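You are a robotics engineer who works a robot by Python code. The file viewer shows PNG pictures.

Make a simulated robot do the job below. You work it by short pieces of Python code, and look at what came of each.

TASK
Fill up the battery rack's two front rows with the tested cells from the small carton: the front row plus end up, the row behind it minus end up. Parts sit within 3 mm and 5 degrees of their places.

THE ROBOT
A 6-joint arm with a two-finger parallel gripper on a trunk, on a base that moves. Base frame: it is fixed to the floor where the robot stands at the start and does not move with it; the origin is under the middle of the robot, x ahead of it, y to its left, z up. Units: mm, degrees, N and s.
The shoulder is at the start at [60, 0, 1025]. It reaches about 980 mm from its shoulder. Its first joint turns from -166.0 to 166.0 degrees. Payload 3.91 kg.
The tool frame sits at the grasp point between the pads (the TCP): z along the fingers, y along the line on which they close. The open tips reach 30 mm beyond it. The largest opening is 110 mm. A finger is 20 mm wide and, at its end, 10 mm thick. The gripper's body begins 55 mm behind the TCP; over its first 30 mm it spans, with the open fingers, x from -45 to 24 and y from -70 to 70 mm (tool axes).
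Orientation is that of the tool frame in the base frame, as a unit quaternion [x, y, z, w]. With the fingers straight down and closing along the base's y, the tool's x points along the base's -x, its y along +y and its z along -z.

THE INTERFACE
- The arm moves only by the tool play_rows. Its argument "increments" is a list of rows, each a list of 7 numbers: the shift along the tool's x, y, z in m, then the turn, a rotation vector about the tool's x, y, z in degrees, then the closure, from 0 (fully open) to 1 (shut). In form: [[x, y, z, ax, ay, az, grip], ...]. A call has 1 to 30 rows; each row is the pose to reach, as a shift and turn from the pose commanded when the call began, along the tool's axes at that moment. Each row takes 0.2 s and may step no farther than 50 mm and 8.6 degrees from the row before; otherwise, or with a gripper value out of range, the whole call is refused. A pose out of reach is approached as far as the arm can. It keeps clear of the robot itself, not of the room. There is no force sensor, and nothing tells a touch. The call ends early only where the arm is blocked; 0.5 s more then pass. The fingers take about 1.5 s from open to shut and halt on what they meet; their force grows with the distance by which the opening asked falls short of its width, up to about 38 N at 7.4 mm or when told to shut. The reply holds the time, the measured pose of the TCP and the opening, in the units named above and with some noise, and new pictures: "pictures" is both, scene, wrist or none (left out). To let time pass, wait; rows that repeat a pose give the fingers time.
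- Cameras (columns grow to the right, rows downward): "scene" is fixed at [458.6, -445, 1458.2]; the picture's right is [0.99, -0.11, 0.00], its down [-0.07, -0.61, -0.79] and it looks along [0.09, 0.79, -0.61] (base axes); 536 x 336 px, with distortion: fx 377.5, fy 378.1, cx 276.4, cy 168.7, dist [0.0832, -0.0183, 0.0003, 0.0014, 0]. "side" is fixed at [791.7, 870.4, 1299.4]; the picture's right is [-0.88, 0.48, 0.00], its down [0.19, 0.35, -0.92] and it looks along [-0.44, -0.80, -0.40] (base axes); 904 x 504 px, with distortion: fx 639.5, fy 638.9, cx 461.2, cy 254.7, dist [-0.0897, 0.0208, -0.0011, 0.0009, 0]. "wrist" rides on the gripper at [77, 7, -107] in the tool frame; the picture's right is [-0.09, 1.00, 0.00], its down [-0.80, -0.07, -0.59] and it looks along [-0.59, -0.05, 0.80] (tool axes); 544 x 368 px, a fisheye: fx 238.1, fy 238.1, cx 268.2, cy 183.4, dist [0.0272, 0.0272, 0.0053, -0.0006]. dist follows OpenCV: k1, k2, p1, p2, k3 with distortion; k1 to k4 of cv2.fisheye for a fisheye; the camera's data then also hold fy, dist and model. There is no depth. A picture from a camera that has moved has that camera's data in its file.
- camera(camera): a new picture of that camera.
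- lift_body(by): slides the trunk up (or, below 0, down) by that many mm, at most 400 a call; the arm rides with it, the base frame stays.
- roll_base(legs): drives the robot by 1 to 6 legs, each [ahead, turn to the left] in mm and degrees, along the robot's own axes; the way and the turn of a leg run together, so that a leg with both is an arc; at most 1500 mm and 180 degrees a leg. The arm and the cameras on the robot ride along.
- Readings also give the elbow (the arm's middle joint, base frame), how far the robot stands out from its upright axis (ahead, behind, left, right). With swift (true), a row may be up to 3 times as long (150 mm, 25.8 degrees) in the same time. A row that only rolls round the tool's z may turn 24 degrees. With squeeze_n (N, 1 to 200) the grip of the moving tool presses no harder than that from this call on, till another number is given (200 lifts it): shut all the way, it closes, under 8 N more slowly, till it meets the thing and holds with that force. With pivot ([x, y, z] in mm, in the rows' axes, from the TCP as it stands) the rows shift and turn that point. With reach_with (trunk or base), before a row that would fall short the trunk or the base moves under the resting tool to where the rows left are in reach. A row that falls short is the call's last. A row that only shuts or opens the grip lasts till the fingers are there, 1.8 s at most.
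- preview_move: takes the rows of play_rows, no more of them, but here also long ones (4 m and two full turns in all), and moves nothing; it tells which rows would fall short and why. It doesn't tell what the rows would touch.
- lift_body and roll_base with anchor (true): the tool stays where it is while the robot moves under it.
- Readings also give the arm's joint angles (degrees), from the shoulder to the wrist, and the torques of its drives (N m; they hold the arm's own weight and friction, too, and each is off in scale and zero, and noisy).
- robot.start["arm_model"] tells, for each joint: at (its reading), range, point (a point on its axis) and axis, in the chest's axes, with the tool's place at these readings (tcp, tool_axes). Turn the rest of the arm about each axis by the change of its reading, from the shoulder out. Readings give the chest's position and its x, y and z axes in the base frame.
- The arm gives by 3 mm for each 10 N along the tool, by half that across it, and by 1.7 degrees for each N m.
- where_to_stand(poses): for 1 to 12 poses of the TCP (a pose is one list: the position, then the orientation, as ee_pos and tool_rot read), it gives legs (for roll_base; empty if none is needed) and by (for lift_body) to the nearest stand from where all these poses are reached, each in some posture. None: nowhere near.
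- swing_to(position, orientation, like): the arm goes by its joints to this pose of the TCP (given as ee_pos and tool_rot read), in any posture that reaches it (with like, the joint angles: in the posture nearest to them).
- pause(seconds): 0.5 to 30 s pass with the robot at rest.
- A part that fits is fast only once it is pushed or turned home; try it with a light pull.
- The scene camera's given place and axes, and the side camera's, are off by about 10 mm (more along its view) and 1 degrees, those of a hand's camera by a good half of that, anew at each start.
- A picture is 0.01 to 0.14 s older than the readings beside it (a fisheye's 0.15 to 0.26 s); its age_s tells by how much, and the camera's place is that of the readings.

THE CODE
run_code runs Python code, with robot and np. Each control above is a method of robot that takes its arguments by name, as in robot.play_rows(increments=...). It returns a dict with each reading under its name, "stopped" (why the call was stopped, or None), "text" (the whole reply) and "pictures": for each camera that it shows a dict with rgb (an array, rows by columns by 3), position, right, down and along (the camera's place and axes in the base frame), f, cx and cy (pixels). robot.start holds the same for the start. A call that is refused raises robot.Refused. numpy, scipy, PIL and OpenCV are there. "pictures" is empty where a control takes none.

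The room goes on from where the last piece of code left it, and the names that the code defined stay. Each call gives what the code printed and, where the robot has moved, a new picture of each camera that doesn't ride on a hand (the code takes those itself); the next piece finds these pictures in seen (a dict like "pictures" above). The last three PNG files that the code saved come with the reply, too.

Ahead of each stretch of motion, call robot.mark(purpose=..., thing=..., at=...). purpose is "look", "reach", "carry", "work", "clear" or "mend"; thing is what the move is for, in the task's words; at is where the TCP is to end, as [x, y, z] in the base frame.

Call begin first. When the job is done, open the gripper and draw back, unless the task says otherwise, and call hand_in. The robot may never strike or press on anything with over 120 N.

Request:
begin()

```text
The code runs in /workdir/runs/start0.
clock: 0.0
ee_pos: [428.2, 3.7, 1132.9]
tool_rot: [0.0, 1.0, 0.0, 0.0]
gripper_width: 110.0
joint angles: [-0.6, -4.3, 0.0, 113.8, 0.0, 70.5, 0.6]
joint torques: [1.32, -9.08, 0.33, -7.9, 0.03, 0.01, -0.11]
elbow: [66.2, -0.6, 1428.8]
trunk travel left (down, up): [-450.0, 160.0]
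robot x, y, heading: [-2.0, -1.6, 0.0]
stands out: [474.0, 260.0, 263.0, 263.0]
chest position: [-0.4, 0.6, 1024.8]
chest axes: [[1.0, 0.0, 0.0], [0.0, 1.0, 0.0], [0.0, 0.0, 1.0]]
at 0 s; pictures: scene, side
```

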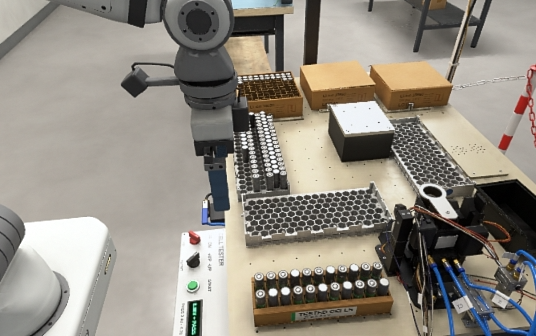

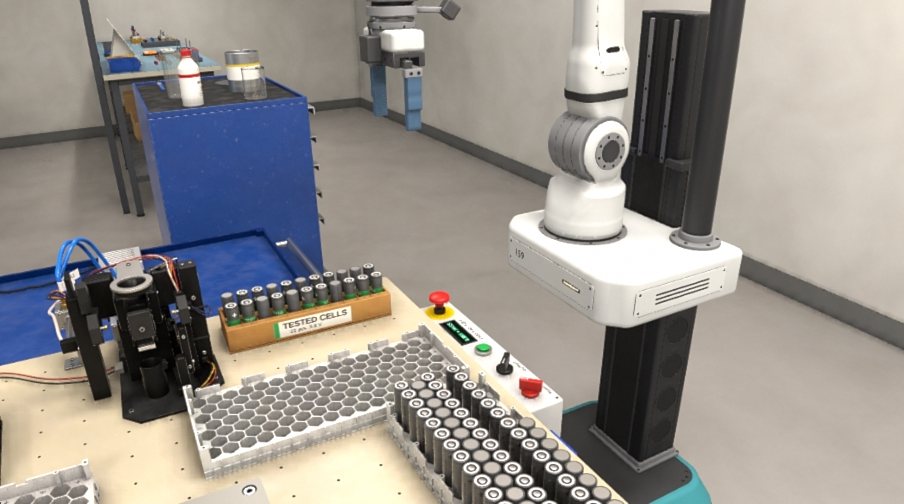

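```python
import numpy as np, cv2, json
from PIL import Image
s=robot.start
for k,v in s.items():
    if k!='pictures': print(k, v)
for n,p in s['pictures'].items():
    print(n,{k:(v if k!='rgb' else v.shape) for k,v in p.items()})
def save(img,name,scale=1,crop=None):
    if crop is not None:
        x0,y0,x1,y1=crop; img=img[y0:y1,x0:x1]
    if scale!=1: img=cv2.resize(np.ascontiguousarray(img),None,fx=scale,fy=scale,interpolation=cv2.INTER_CUBIC)
    Image.fromarray(img).save(name)
w=robot.camera(camera='wrist')
print({k:(v if k!='rgb' else v.shape) for k,v in w['pictures']['wrist'].items()})
save(w['pictures']['wrist']['rgb'],'w.png',2)
save(s['pictures']['scene']['rgb'],'sc.png',4,(180,40,536,336))
save(s['pictures']['side']['rgb'],'si.png',3,(130,230,640,504))
```

```text
stopped None
text clock: 0.0
ee_pos: [428.2, 3.7, 1132.9]
tool_rot: [0.0, 1.0, 0.0, 0.0]
gripper_width: 110.0
joint angles: [-0.6, -4.3, 0.0, 113.8, 0.0, 70.5, 0.6]
joint torques: [1.32, -9.08, 0.33, -7.9, 0.03, 0.01, -0.11]
elbow: [66.2, -0.6, 1428.8]
trunk travel left (down, up): [-450.0, 160.0]
robot x, y, heading: [-2.0, -1.6, 0.0]
stands out: [474.0, 260.0, 263.0, 263.0]
chest position: [-0.4, 0.6, 1024.8]
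chest axes: [[1.0, 0.0, 0.0], [0.0, 1.0, 0.0], [0.0, 0.0, 1.0]]
clock 0.0
ee_pos [428.2, 3.7, 1132.9]
tool_rot [0.0, 1.0, 0.0, 0.0]
gripper_width 110.0
joint angles [-0.6, -4.3, 0.0, 113.8, 0.0, 70.5, 0.6]
joint torques [1.32, -9.08, 0.33, -7.9, 0.03, 0.01, -0.11]
elbow [66.2, -0.6, 1428.8]
trunk travel left (down, up) [-450.0, 160.0]
robot x, y, heading [-2.0, -1.6, 0.0]
stands out [474.0, 260.0, 263.0, 263.0]
chest position [-0.4, 0.6, 1024.8]
chest axes [[1.0, 0.0, 0.0], [0.0, 1.0, 0.0], [0.0, 0.0, 1.0]]
arm_model {'at': [-0.65, -4.25, 0.0, 113.78, 0.0, 70.47, 0.65], 'range': [[-164.0, 164.0], [-84.0, 118.0], [0.0, 0.0], [2.0, 147.0], [-164.0, 164.0], [-115.0, 115.0], [-172.0, 172.0]], 'point': [[60.0, 0.0, -159.8], [59.9, 0.0, 0.2], [51.0, -0.1, 119.8], [67.9, 0.1, 401.9], [192.2, 1.5, 397.9], [429.3, 4.1, 313.8], [429.3, 4.1, 243.8]], 'axis': [[0.0, 0.0, -1.0], [-0.0113, 0.9999, 0.0], [0.0, 0.0, 0.0], [-0.0113, 0.9999, 0.0], [0.9425, 0.0107, -0.3342], [-0.0113, 0.9999, 0.0], [0.0, 0.0, -1.0]], 'slides': [False, False, False, False, False, False, False], 'tcp': [429.3, 4.1, 108.8], 'tool_axes': [[-1.0, 0.0, 0.0], [0.0, 1.0, 0.0], [0.0, 0.0, -1.0]]}
scene {'position': array([ 458.6, -445. , 1458.2]), 'right': array([ 0.9941, -0.1088,  0.    ]), 'down': array([-0.0663, -0.6056, -0.793 ]), 'along': array([ 0.0863,  0.7883, -0.6092]), 'f': 377.5, 'cx': 276.4, 'cy': 168.7, 'fy': 378.1, 'dist': array([ 0.0832, -0.0183,  0.0003,  0.0014,  0.    ]), 'model': 'radial', 'age_s': 0.09, 'rgb': (336, 536, 3)}
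wrist {'position': array([ 351.8,   10.9, 1240.8]), 'right': array([ 0.0866,  0.9962, -0.001 ]), 'down': array([ 0.8014, -0.0691,  0.5941]), 'along': array([ 0.5918, -0.0522, -0.8044]), 'f': 238.1, 'cx': 268.2, 'cy': 183.4, 'fy': 238.1, 'dist': array([ 0.0272,  0.0272,  0.0053, -0.0006]), 'model': 'fisheye', 'age_s': 0.207, 'rgb': (368, 544, 3)}
side {'position': array([ 791.7,  870.4, 1299.4]), 'right': array([-0.8778,  0.479 ,  0.    ]), 'down': array([ 0.1917,  0.3514, -0.9164]), 'along': array([-0.4389, -0.8044, -0.4003]), 'f': 639.5, 'cx': 461.2, 'cy': 254.7, 'fy': 638.9, 'dist': array([-0.0897,  0.0208, -0.0011,  0.0009,  0.    ]), 'model': 'radial', 'age_s': 0.099, 'rgb': (504, 904, 3)}
{'position': array([ 351.8,   10.9, 1240.8]), 'right': array([ 0.0866,  0.9962, -0.001 ]), 'down': array([ 0.8014, -0.0691,  0.5941]), 'along': array([ 0.5918, -0.0522, -0.8044]), 'f': 238.1, 'cx': 268.2, 'cy': 183.4, 'fy': 238.1, 'dist': array([ 0.0272,  0.0272,  0.0053, -0.0006]), 'model': 'fisheye', 'age_s': 0.207, 'rgb': (368, 544, 3)}
at 0 s; pictures: w.png, sc.png, si.png
```

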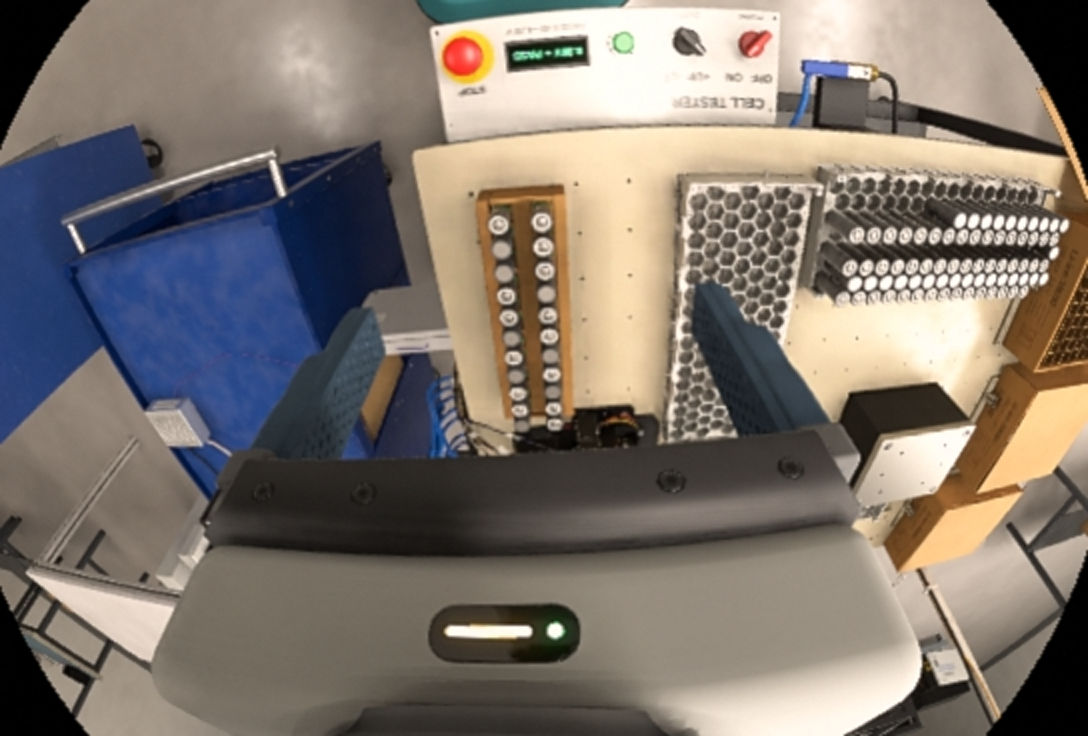

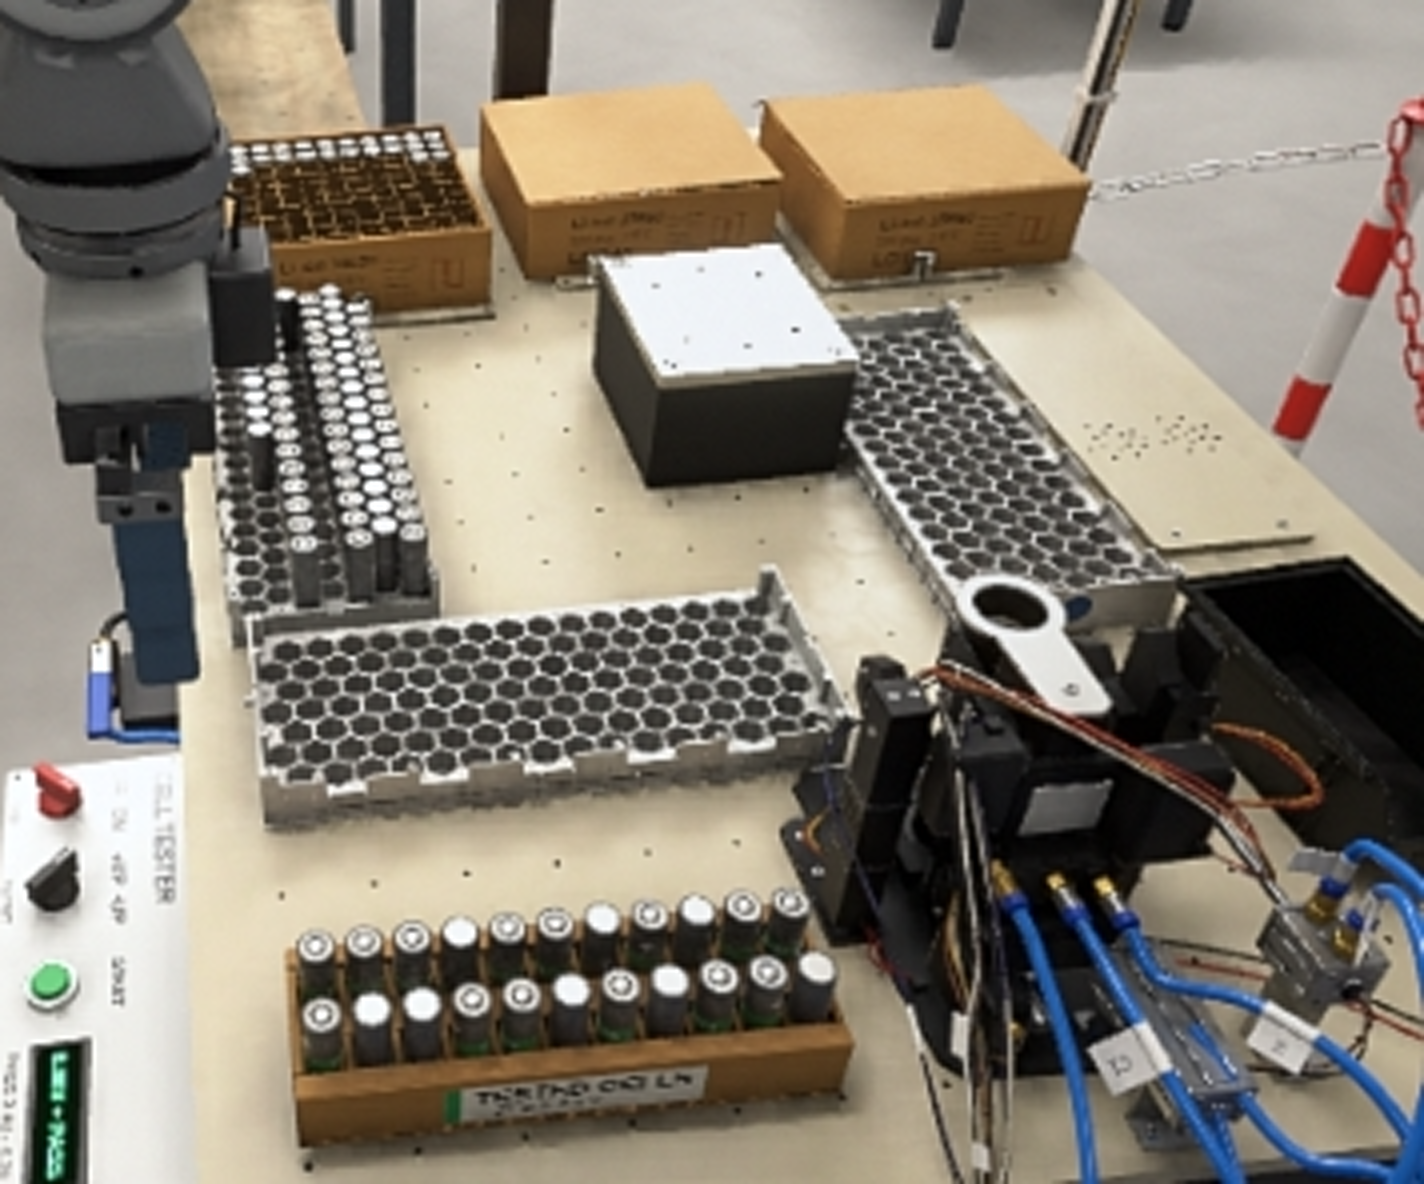

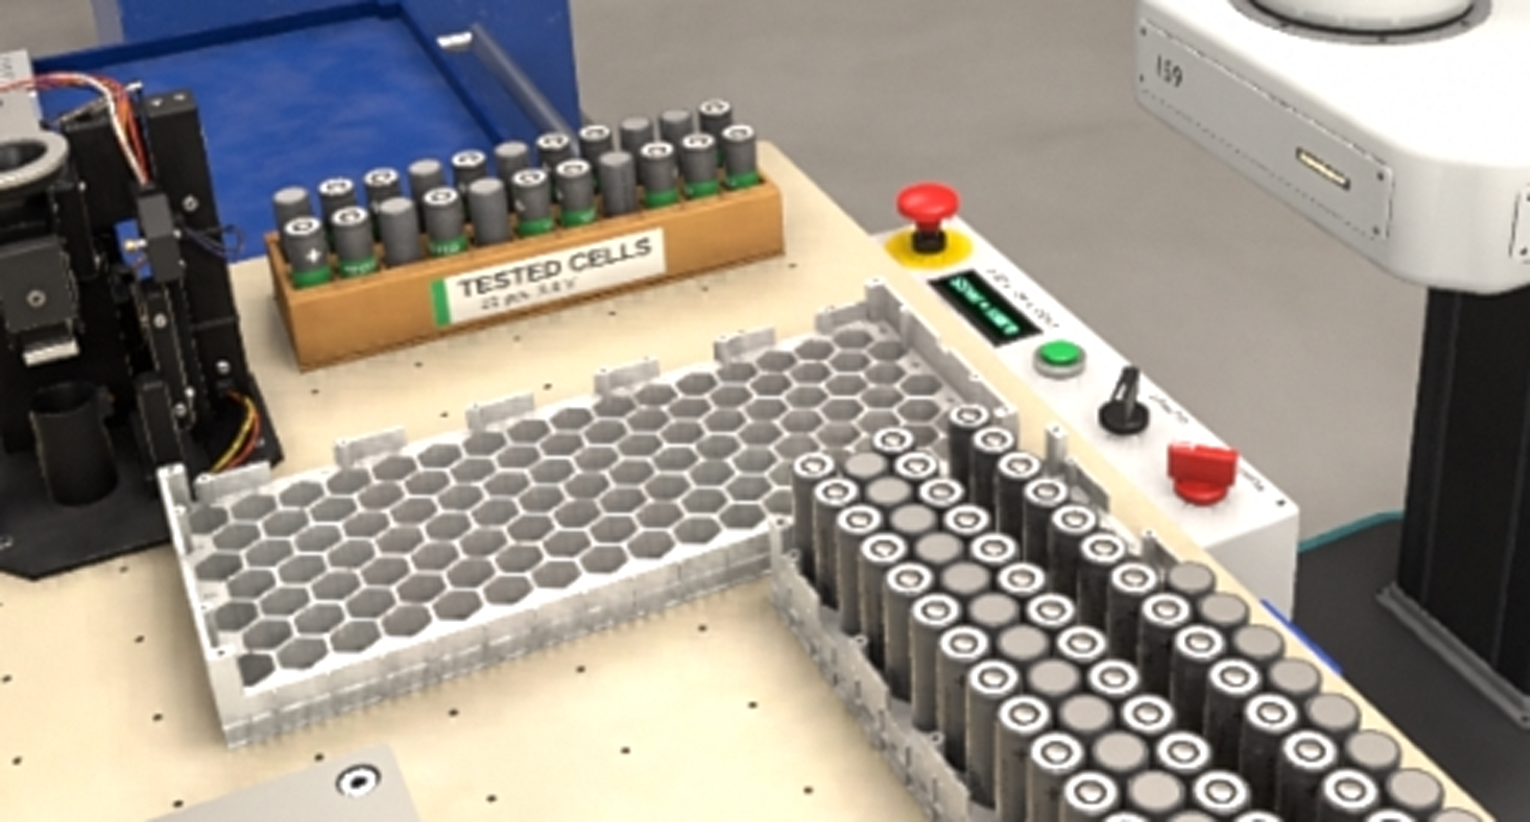

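```python
from scipy.spatial.transform import Rotation as R
def proj(cam,P):
    P=np.atleast_2d(np.array(P,float))-cam['position']
    X=P@cam['right'];Y=P@cam['down'];Z=P@cam['along']
    d=cam['dist']
    if cam['model']=='fisheye':
        r=np.hypot(X,Y);th=np.arctan2(r,Z)
        td=th*(1+d[0]*th**2+d[1]*th**4+d[2]*th**6+d[3]*th**8)
        sc=td/np.maximum(r,1e-9); x=X*sc;y=Y*sc
    else:
        a=X/Z;b=Y/Z;r2=a*a+b*b
        k=1+d[0]*r2+d[1]*r2**2+d[4]*r2**3
        x=a*k+2*d[2]*a*b+d[3]*(r2+2*a*a); y=b*k+d[2]*(r2+2*b*b)+2*d[3]*a*b
    return np.c_[cam['f']*x+cam['cx'],cam['fy']*y+cam['cy']]
def ray(cam,uv):
    uv=np.atleast_2d(np.array(uv,float))
    x=(uv[:,0]-cam['cx'])/cam['f'];y=(uv[:,1]-cam['cy'])/cam['fy'];d=cam['dist']
    if cam['model']=='fisheye':
        td=np.hypot(x,y);th=td.copy()
        for i in range(30):
            f=th*(1+d[0]*th**2+d[1]*th**4+d[2]*th**6+d[3]*th**8)-td
            g=1+3*d[0]*th**2+5*d[1]*th**4+7*d[2]*th**6+9*d[3]*th**8
            th-=f/g
        s=np.sin(th)/np.maximum(td,1e-9); v=np.c_[x*s,y*s,np.cos(th)]
    else:
        K=np.array([[cam['f'],0,cam['cx']],[0,cam['fy'],cam['cy']],[0,0,1]])
        n=cv2.undistortPoints(uv.reshape(-1,1,2),K,np.array(d)).reshape(-1,2)
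        v=np.c_[n,np.ones(len(n))]; v/=np.linalg.norm(v,axis=1)[:,None]
    return v@np.array([cam['right'],cam['down'],cam['along']])
def onz(cam,uv,z):
    r=ray(cam,uv); t=(z-cam['position'][2])/r[:,2]
    return cam['position']+r*t[:,None]
def tri(cams,uvs):
    A=np.zeros((3,3));b=np.zeros(3);rs=[]
    for c,uv in zip(cams,uvs):
        r=ray(c,uv)[0];M=np.eye(3)-np.outer(r,r);A+=M;b+=M@c['position'];rs.append(r)
    P=np.linalg.solve(A,b)
    return P,[np.linalg.norm(np.cross(P-c['position'],r)) for c,r in zip(cams,rs)]
SC0=s['pictures']['scene'];SI0=s['pictures']['side'];W0=w['pictures']['wrist']
def avg(camname,n=8):
    ps=[robot.camera(camera=camname)['pictures'][camname] for i in range(n)]
    c=dict(ps[0]); c['rgb']=np.mean([p['rgb'].astype(float) for p in ps],0).round().astype(np.uint8)
    for k in ['position','right','down','along']: c[k]=np.mean([p[k] for p in ps],0)
    return c
W0=avg('wrist');SC0=avg('scene');SI0=avg('side')
save(W0['rgb'],'w.png',9,(395,65,544,170))
save(SC0['rgb'],'sc.png',10,(220,95,310,210))
save(SI0['rgb'],'si.png',6,(370,340,630,504))
```

```text
at 0 s; pictures: w.png, sc.png, si.png
```

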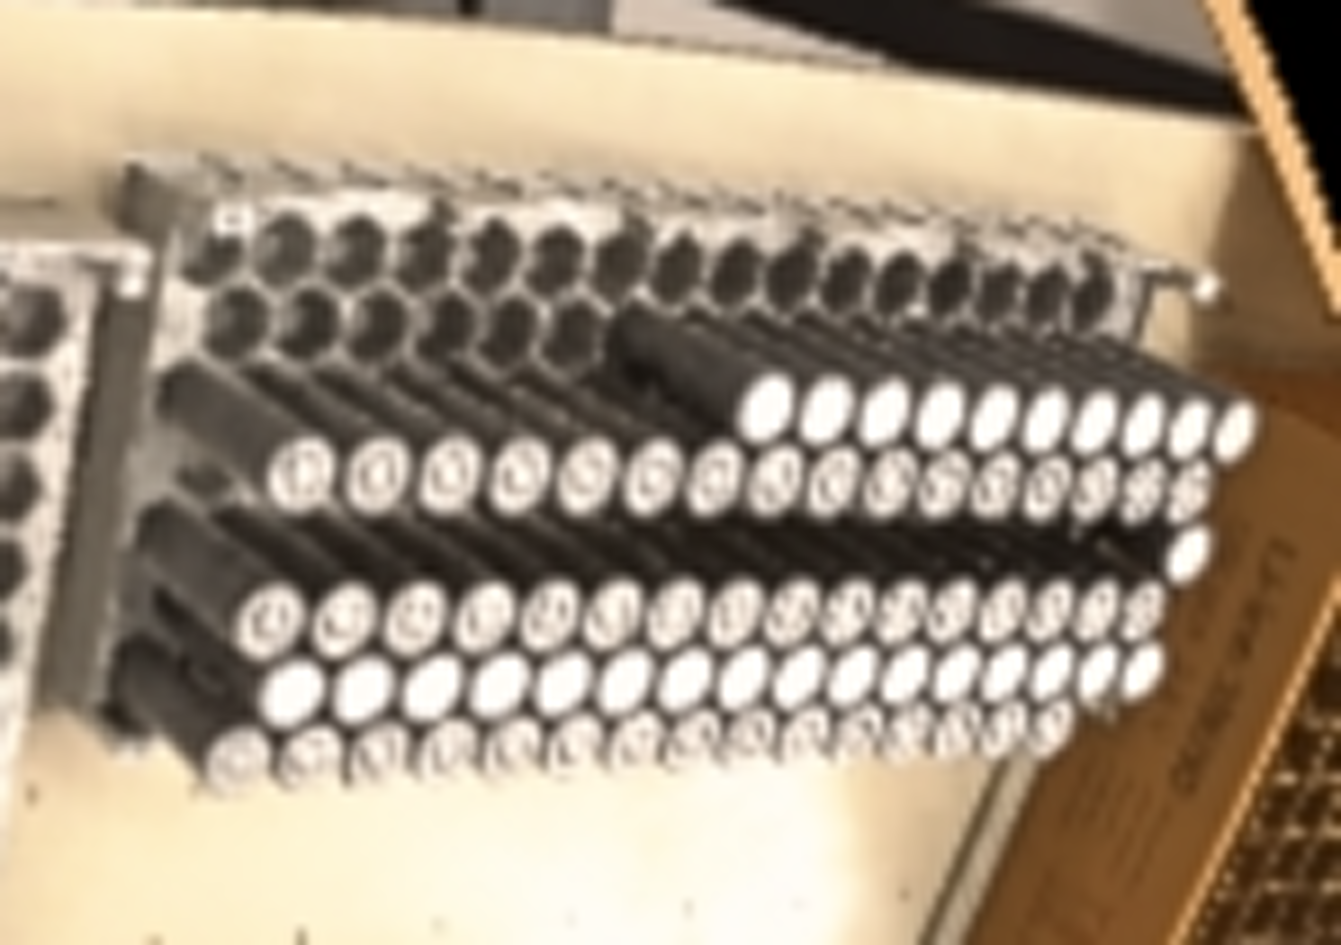

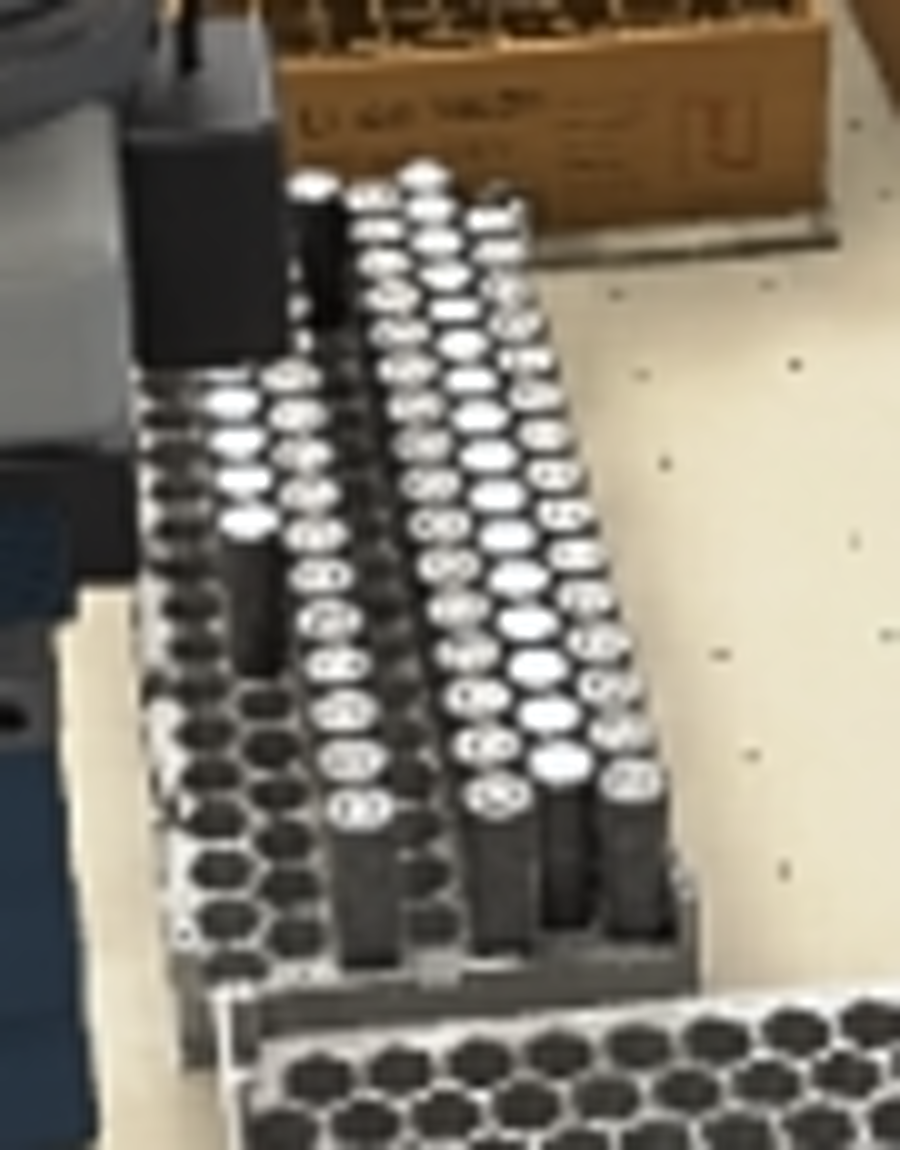

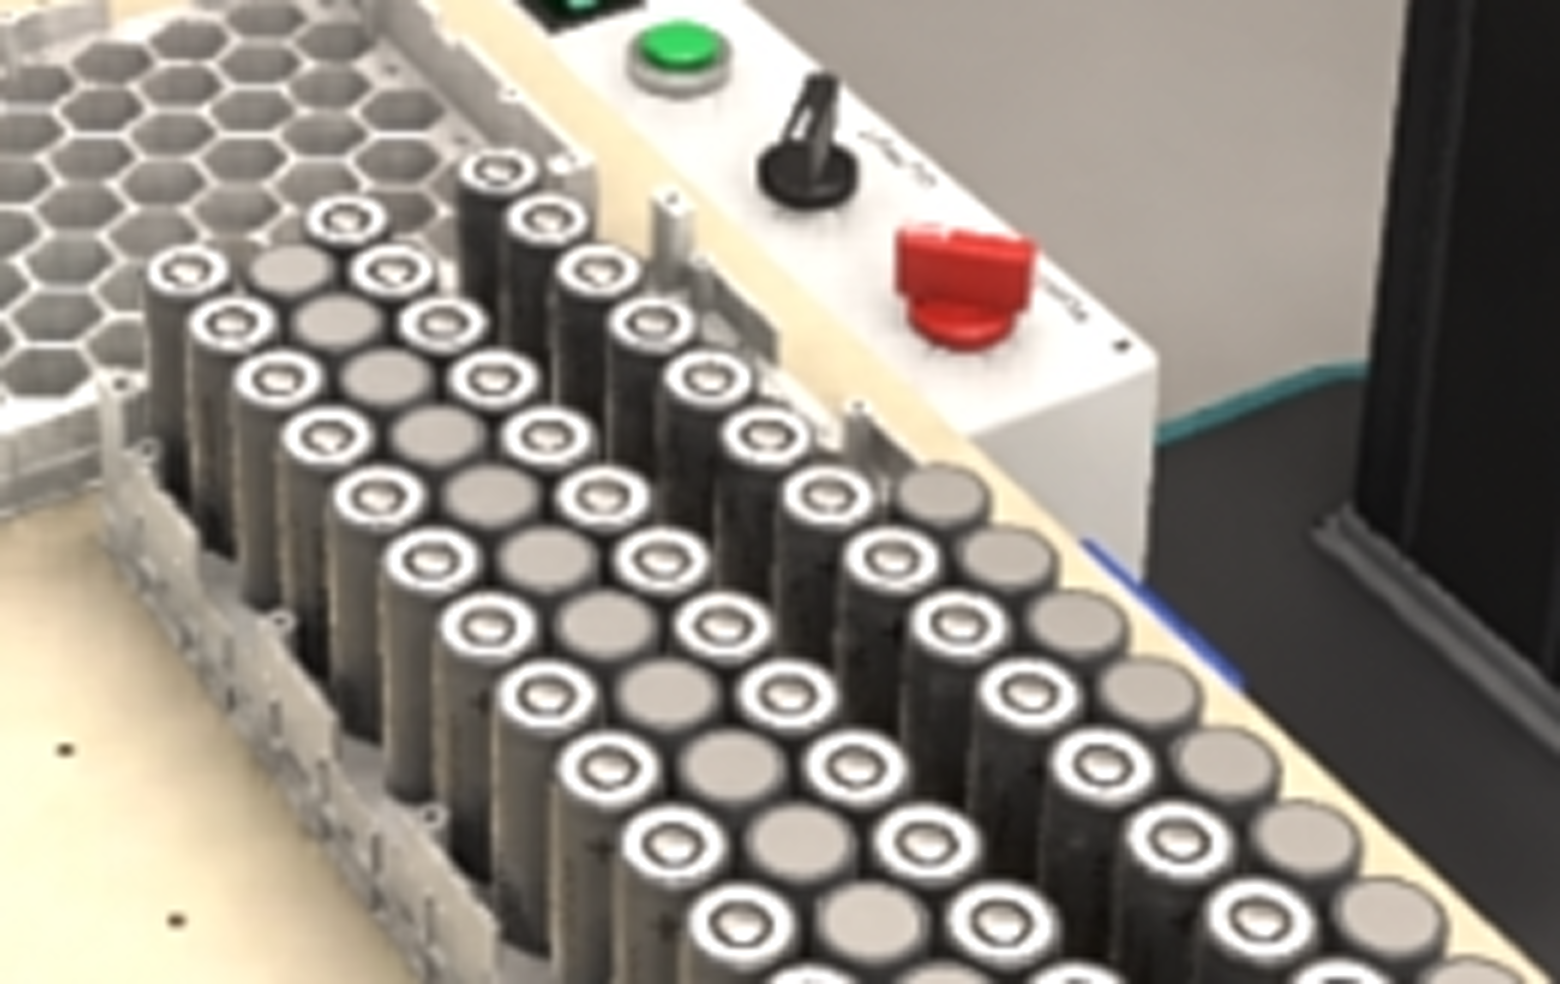

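```python
W0=avg('wrist',16)
save(W0['rgb'],'w.png',8,(170,85,380,235))
save(SC0['rgb'],'sc.png',10,(245,255,400,332))
save(SI0['rgb'],'si.png',8,(210,255,400,360))
```

```text
at 0 s; pictures: w.png, sc.png, si.png
```

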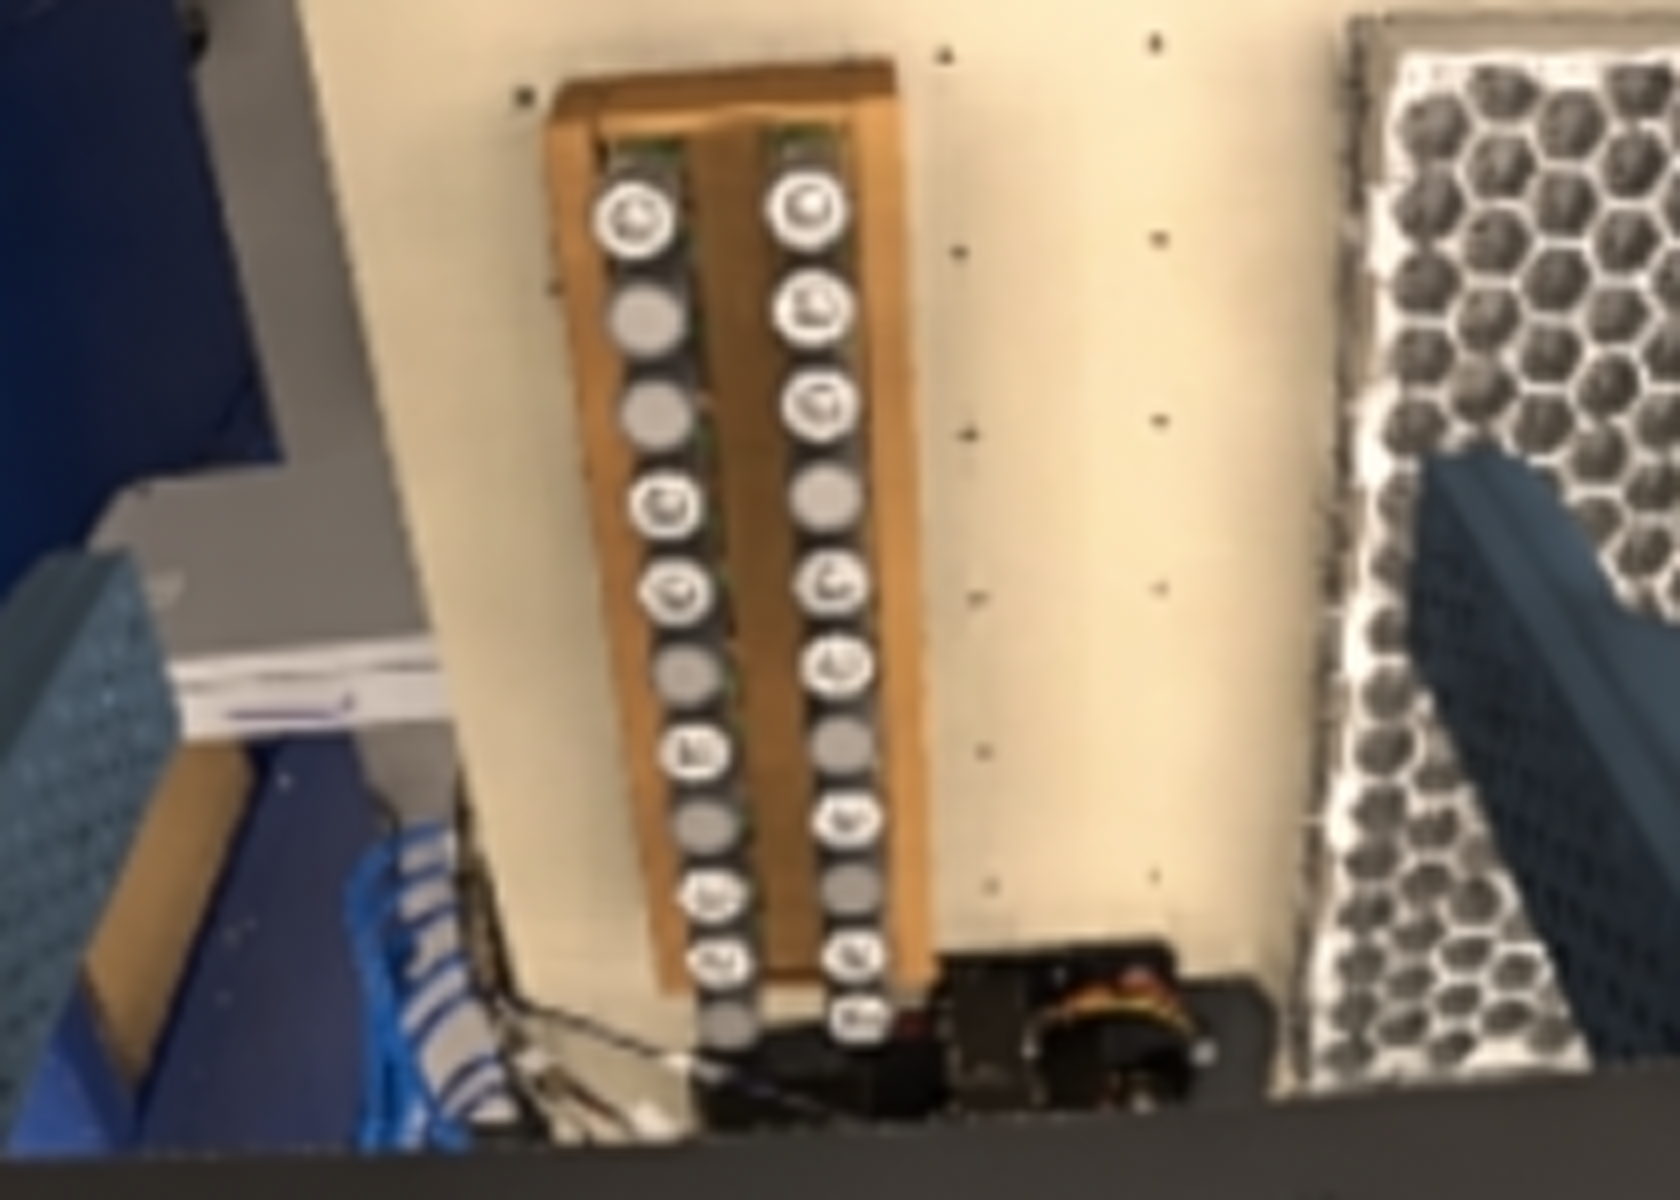

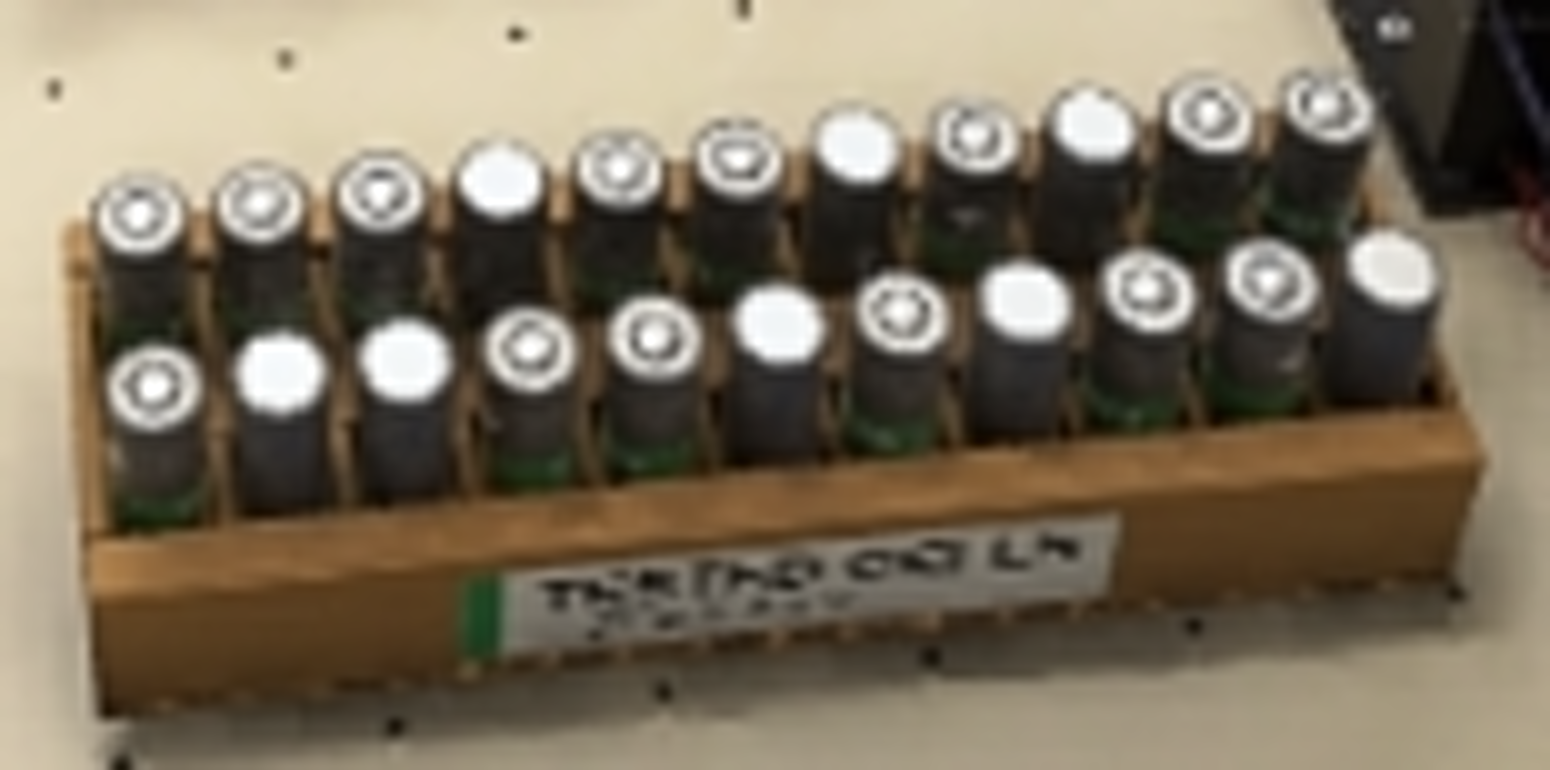

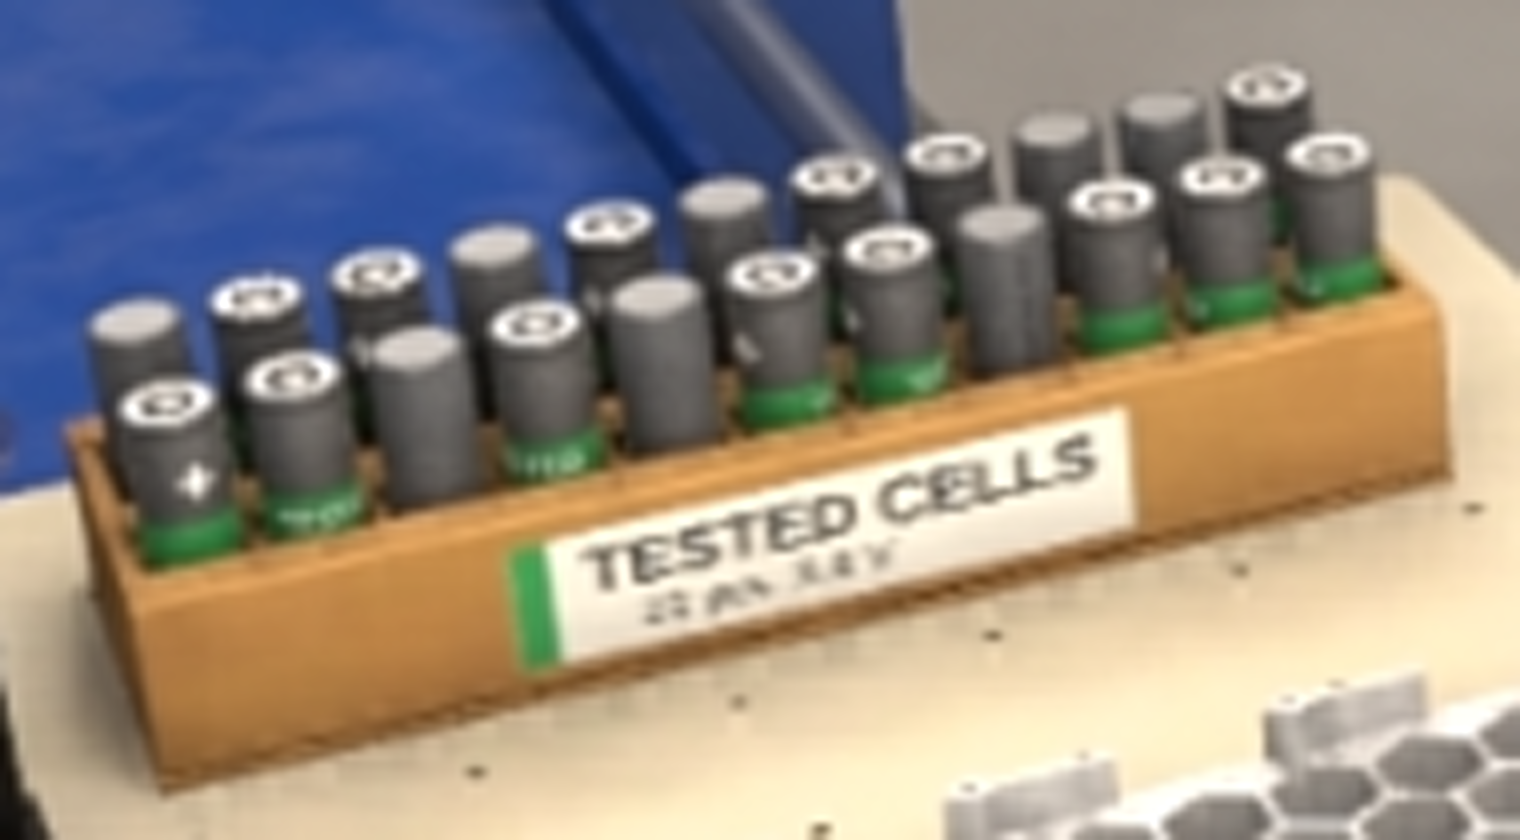

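```python
def un(pts,sc,x0,y0): return (np.array(pts,float)+0.5)/sc-0.5+[x0,y0]
obs0={'W':{},'SC':{},'SI':{}}
wA=un([(807,208),(813,308),(820,404),(825,495),(832,582),(837,666),(842,745),(846,819),(851,889),(855,956),(859,1018)],8,170,85)
wB=un([(634,219),(646,319),(656,414),(666,505),(676,591),(686,674),(695,752),(704,825),(712,895),(720,960),(728,1021)],8,170,85)
cA=un([(140,213),(260,203),(380,192),(500,180),(619,168),(737,157),(856,146),(974,135),(1092,124),(1208,113),(1326,104)],10,245,255)
cB=un([(154,386),(281,373),(405,361),(530,349),(654,337),(778,324),(902,312),(1025,301),(1148,290),(1270,280),(1392,268)],10,245,255)
iA=un([(1328,153),(1221,176),(1112,199),(1001,223),(888,247),(772,272),(656,297),(536,322),(416,348),(292,375),(167,402)],8,210,255)
iB=un([(1266,85),(1160,108),(1054,130),(945,153),(835,175),(723,198),(609,222),(493,246),(376,272),(256,297),(135,321)],8,210,255)
for i in range(11):
    obs0['W'][('A',i)]=wA[i];obs0['W'][('B',i)]=wB[i]
    obs0['SC'][('A',i)]=cA[i];obs0['SC'][('B',i)]=cB[i]
    obs0['SI'][('A',i)]=iA[i];obs0['SI'][('B',i)]=iB[i]
# rack tops
def put(c,row,i0,pts,sc,x0,y0):
    for k,p in enumerate(un(pts,sc,x0,y0)): obs0[c][('R',row,i0+k)]=p
put('W',3,0,[(302,474),(378,475),(450,477),(520,478),(587,479),(652,480),(714,482),(773,483),(832,484),(888,485),(942,486),(995,487),(1046,488),(1096,489),(1142,490),(1187,491)],9,395,65)
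put('W',2,6,[(767,408),(826,411),(885,414),(940,417),(995,420),(1047,422),(1096,425),(1144,428),(1190,430),(1234,432)],9,395,65)
put('W',5,0,[(270,622),(344,621),(415,620),(483,619),(550,618),(613,617),(675,616),(735,615),(792,614),(848,613),(902,612),(953,611),(1002,610),(1050,609),(1097,608),(1140,607)],9,395,65)
put('W',6,0,[(292,692),(363,690),(432,688),(499,686),(563,684),(625,683),(685,681),(742,679),(798,678),(853,676),(904,675),(954,673),(1003,672),(1050,671),(1097,669),(1141,668)],9,395,65)
put('SC',3,0,[(360,808),(352,760),(344,711),(337,664),(329,620),(322,576),(315,535),(309,493),(303,453),(297,414),(291,377)],10,220,95)
put('SC',2,6,[(248,521),(243,480),(238,440),(233,402)],10,220,95)
put('SC',6,0,[(561,763),(549,715),(537,668),(527,622),(517,578),(507,536),(497,495),(488,455),(479,416),(470,379),(461,344),(453,309),(445,274),(437,241),(430,208),(423,176)],10,220,95)
put('SC',5,0,[(498,796),(487,745),(478,697),(468,652),(458,608),(449,565),(440,523),(431,483)],10,220,95)
put('SI',3,0,[(497,171),(546,219),(598,270),(652,324),(708,380),(766,437),(828,496),(892,560),(959,626),(1029,695),(1103,767),(1179,843),(1260,922)],6,370,340)
put('SI',2,6,[(942,495),(1008,559),(1077,625),(1150,693),(1227,765),(1305,839),(1388,917)],6,370,340)
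put('SI',5,0,[(346,220),(392,271),(442,324),(493,380),(547,438),(603,497),(662,561),(723,627),(788,696),(856,769),(927,845),(1001,925)],6,370,340)
put('SI',6,0,[(290,270),(336,323),(385,379),(437,437),(491,497),(547,561),(605,627),(667,696),(732,769),(799,845),(870,925)],6,370,340)
put('SI',7,0,[(187,271),(232,324),(279,380),(328,438),(379,498),(432,562),(488,629),(547,697),(608,770),(674,847),(742,927)],6,370,340)
# table holes between carton and empty rack
hw=un([(945,54),(959,253),(968,434),(978,598),(985,750),(992,886)],8,170,85)
hi=un([(1473,508),(1241,570),(992,635),(739,702),(476,772)],8,210,255)
cams0={'W':W0,'SC':SC0,'SI':SI0}
for k in obs0['W']:
    cs=[c for c in cams0 if k in obs0[c]]
    if len(cs)==3:
        P,e=tri([cams0[c] for c in cs],[obs0[c][k] for c in cs]); print(k,P.round(1),np.round(e,1))
for i in range(5): 
    P,e=tri([W0,SI0],[hw[i],hi[i]]);print(P.round(1),np.round(e,1))
```

```text
('A', 0) [475.3   1.5 866.6] [4.9 3.5 2.7]
('B', 0) [474.8 -34.5 866.2] [5.  3.8 3.1]
('A', 1) [497.6   1.1 866.6] [4.7 3.3 2.7]
('B', 1) [497.5 -34.6 866.2] [4.6 3.6 2.9]
('A', 2) [520.1   0.9 866.8] [4.4 3.1 2.7]
('B', 2) [519.8 -35.  866.4] [4.4 3.3 2.8]
('A', 3) [5.425e+02 6.000e-01 8.669e+02] [4.  2.6 2.7]
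('B', 3) [542.3 -35.2 866.5] [4.  3.  2.7]
('A', 4) [5.650e+02 5.000e-01 8.671e+02] [3.6 2.4 2.6]
('B', 4) [564.7 -35.5 866.7] [3.6 2.8 2.7]
('A', 5) [5.876e+02 3.000e-01 8.673e+02] [3.5 2.1 2.5]
('B', 5) [587.3 -35.6 867. ] [3.4 2.5 2.7]
('A', 6) [610.1   0.  867.5] [3.3 1.8 2.7]
('B', 6) [609.8 -35.8 867.1] [3.  2.2 2.7]
('A', 7) [ 6.326e+02 -3.000e-01  8.676e+02] [2.9 1.4 2.6]
('B', 7) [632.3 -36.1 867.2] [2.7 2.  2.6]
('A', 8) [ 6.550e+02 -4.000e-01  8.678e+02] [2.6 1.3 2.8]
('B', 8) [654.9 -36.3 867.1] [2.5 1.8 2.8]
('A', 9) [ 6.776e+02 -6.000e-01  8.679e+02] [2.5 0.9 2.7]
('B', 9) [677.4 -36.6 867.1] [2.1 1.7 2.7]
('A', 10) [700.2  -0.9 867.9] [2.3 1.  2.8]
('B', 10) [699.7 -36.7 867.3] [1.7 1.8 2.7]
('R', 3, 0) [492.3 295.7 869. ] [6.7 5.1 2.3]
('R', 3, 1) [491.8 315.4 869.2] [6.9 5.4 2.3]
('R', 3, 2) [491.4 335.4 869.4] [7.4 5.8 2.4]
('R', 3, 3) [491.1 355.5 869.5] [7.6 6.  2.5]
('R', 3, 4) [490.6 375.3 869.4] [7.9 6.4 2.4]
('R', 3, 5) [490.1 395.2 869.7] [8.1 6.7 2.4]
('R', 3, 6) [489.6 414.9 869.8] [8.5 7.  2.5]
('R', 3, 7) [489.2 434.9 869.8] [8.7 7.2 2.5]
('R', 3, 8) [488.8 454.9 869.9] [8.7 7.4 2.4]
('R', 3, 9) [488.3 474.9 870. ] [8.8 7.6 2.3]
('R', 3, 10) [487.8 494.8 870. ] [8.9 7.8 2.2]
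('R', 2, 6) [471.6 424.5 869.6] [8.2 7.  2.2]
('R', 2, 7) [471.3 444.5 869.6] [8.4 7.3 2.1]
('R', 2, 8) [471.  464.6 869.8] [8.4 7.5 2. ]
('R', 2, 9) [470.6 484.5 869.9] [8.7 7.7 2. ]
('R', 5, 0) [526.5 296.5 869.1] [6.4 4.5 2.6]
('R', 5, 1) [526.1 316.5 869.4] [6.7 5.1 2.5]
('R', 5, 2) [525.7 336.5 869.6] [6.9 5.2 2.6]
('R', 5, 3) [525.3 356.3 869.6] [7.2 5.6 2.5]
('R', 5, 4) [524.7 376.3 869.7] [7.4 6.  2.5]
('R', 5, 5) [524.2 396.  869.9] [7.7 6.2 2.5]
('R', 5, 6) [523.7 416.1 869.9] [7.8 6.6 2.4]
('R', 5, 7) [523.2 435.9 870. ] [8.  6.9 2.3]
('R', 6, 0) [543.5 307.1 869.6] [6.3 4.4 2.6]
('R', 6, 1) [543.  326.9 869.7] [6.6 5.  2.5]
('R', 6, 2) [542.5 346.9 869.9] [6.9 5.5 2.5]
('R', 6, 3) [542.  366.9 870.1] [7.1 5.7 2.5]
('R', 6, 4) [541.6 386.8 870.2] [7.4 6.  2.5]
('R', 6, 5) [541.2 406.8 870.3] [7.7 6.4 2.5]
('R', 6, 6) [540.7 426.6 870.4] [7.8 6.8 2.4]
('R', 6, 7) [540.2 446.5 870.5] [8.  7.  2.4]
('R', 6, 8) [539.7 466.5 870.6] [8.3 7.4 2.4]
('R', 6, 9) [539.2 486.4 870.7] [8.2 7.6 2.2]
('R', 6, 10) [538.7 506.1 870.6] [8.6 8.  2.2]
[463.5  38.2 802.4] [3.4 3.4]
[513.1  39.1 802.6] [3.7 3.7]
[563.  39. 802.] [3.2 3.2]
[612.2  39.7 801.6] [2.9 2.9]
[662.   40.2 801.5] [3.2 3.2]
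at 0 s; pictures: none, as the robot has not moved
```

```python
np.set_printoptions(suppress=True,precision=3,linewidth=160)
rs=[robot.camera(camera='wrist') for i in range(12)]
print(rs[0].keys()); print(rs[0]['text'])
for r in rs[:6]:
    p=r['pictures']['wrist']; print(r.get('ee_pos'),r.get('tool_rot'),p['position'],p['right'],p['along'])
Rt=R.from_quat([0,1,0,0]).as_matrix(); tp=np.array([428.2,3.7,1132.9])
def draw(cam,segs,sc,crop,name,col=(255,0,0),pts=None):
    x0,y0,x1,y1=crop
    im=cv2.resize(np.ascontiguousarray(cam['rgb'][y0:y1,x0:x1]),None,fx=sc,fy=sc,interpolation=cv2.INTER_CUBIC)
    for sg in segs:
        sg=np.array(sg,float)
        P=np.vstack([np.linspace(sg[i],sg[i+1],8 if len(sg)<10 else 2) for i in range(len(sg)-1)])
        uv=(proj(cam,P)-[x0,y0]+0.5)*sc-0.5
        cv2.polylines(im,[(uv*16).astype(np.int32)],False,col,1,cv2.LINE_AA,4)
    if pts is not None:
        for uv in (np.array(pts)-[x0,y0]+0.5)*sc-0.5: cv2.circle(im,tuple((uv*16).astype(int)),32,(0,255,0),-1,cv2.LINE_AA,4)
    if name: Image.fromarray(im).save(name)
    return im
def fingers(w):
    out=[]
    for sgn in (-1,1):
        y=sgn*w/2
        out.append([(10,y,-40),(10,y,30),(-10,y,30),(-10,y,-40)])
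        out.append([(10,y,30),(10,y+sgn*10,30),(10,y+sgn*10,10)])
    return out
segs=[np.array(sg)@Rt.T+tp for sg in fingers(110)]
draw(W0,segs,10,(100,135,220,250),'a.png');draw(W0,segs,10,(325,125,445,240),'b.png')
```

```text
dict_keys(['stopped', 'text', 'taken', 'pictures'])
taken
None None [ 351.8   10.9 1240.8] [ 0.087  0.996 -0.001] [ 0.592 -0.052 -0.804]
None None [ 351.8   10.9 1240.8] [ 0.087  0.996 -0.001] [ 0.592 -0.052 -0.804]
None None [ 351.8   10.9 1240.8] [ 0.087  0.996 -0.001] [ 0.592 -0.052 -0.804]
None None [ 351.8   10.9 1240.8] [ 0.087  0.996 -0.001] [ 0.592 -0.052 -0.804]
None None [ 351.8   10.9 1240.8] [ 0.087  0.996 -0.001] [ 0.592 -0.052 -0.804]
None None [ 351.8   10.9 1240.8] [ 0.087  0.996 -0.001] [ 0.592 -0.052 -0.804]
at 0 s; pictures: a.png, b.png
```

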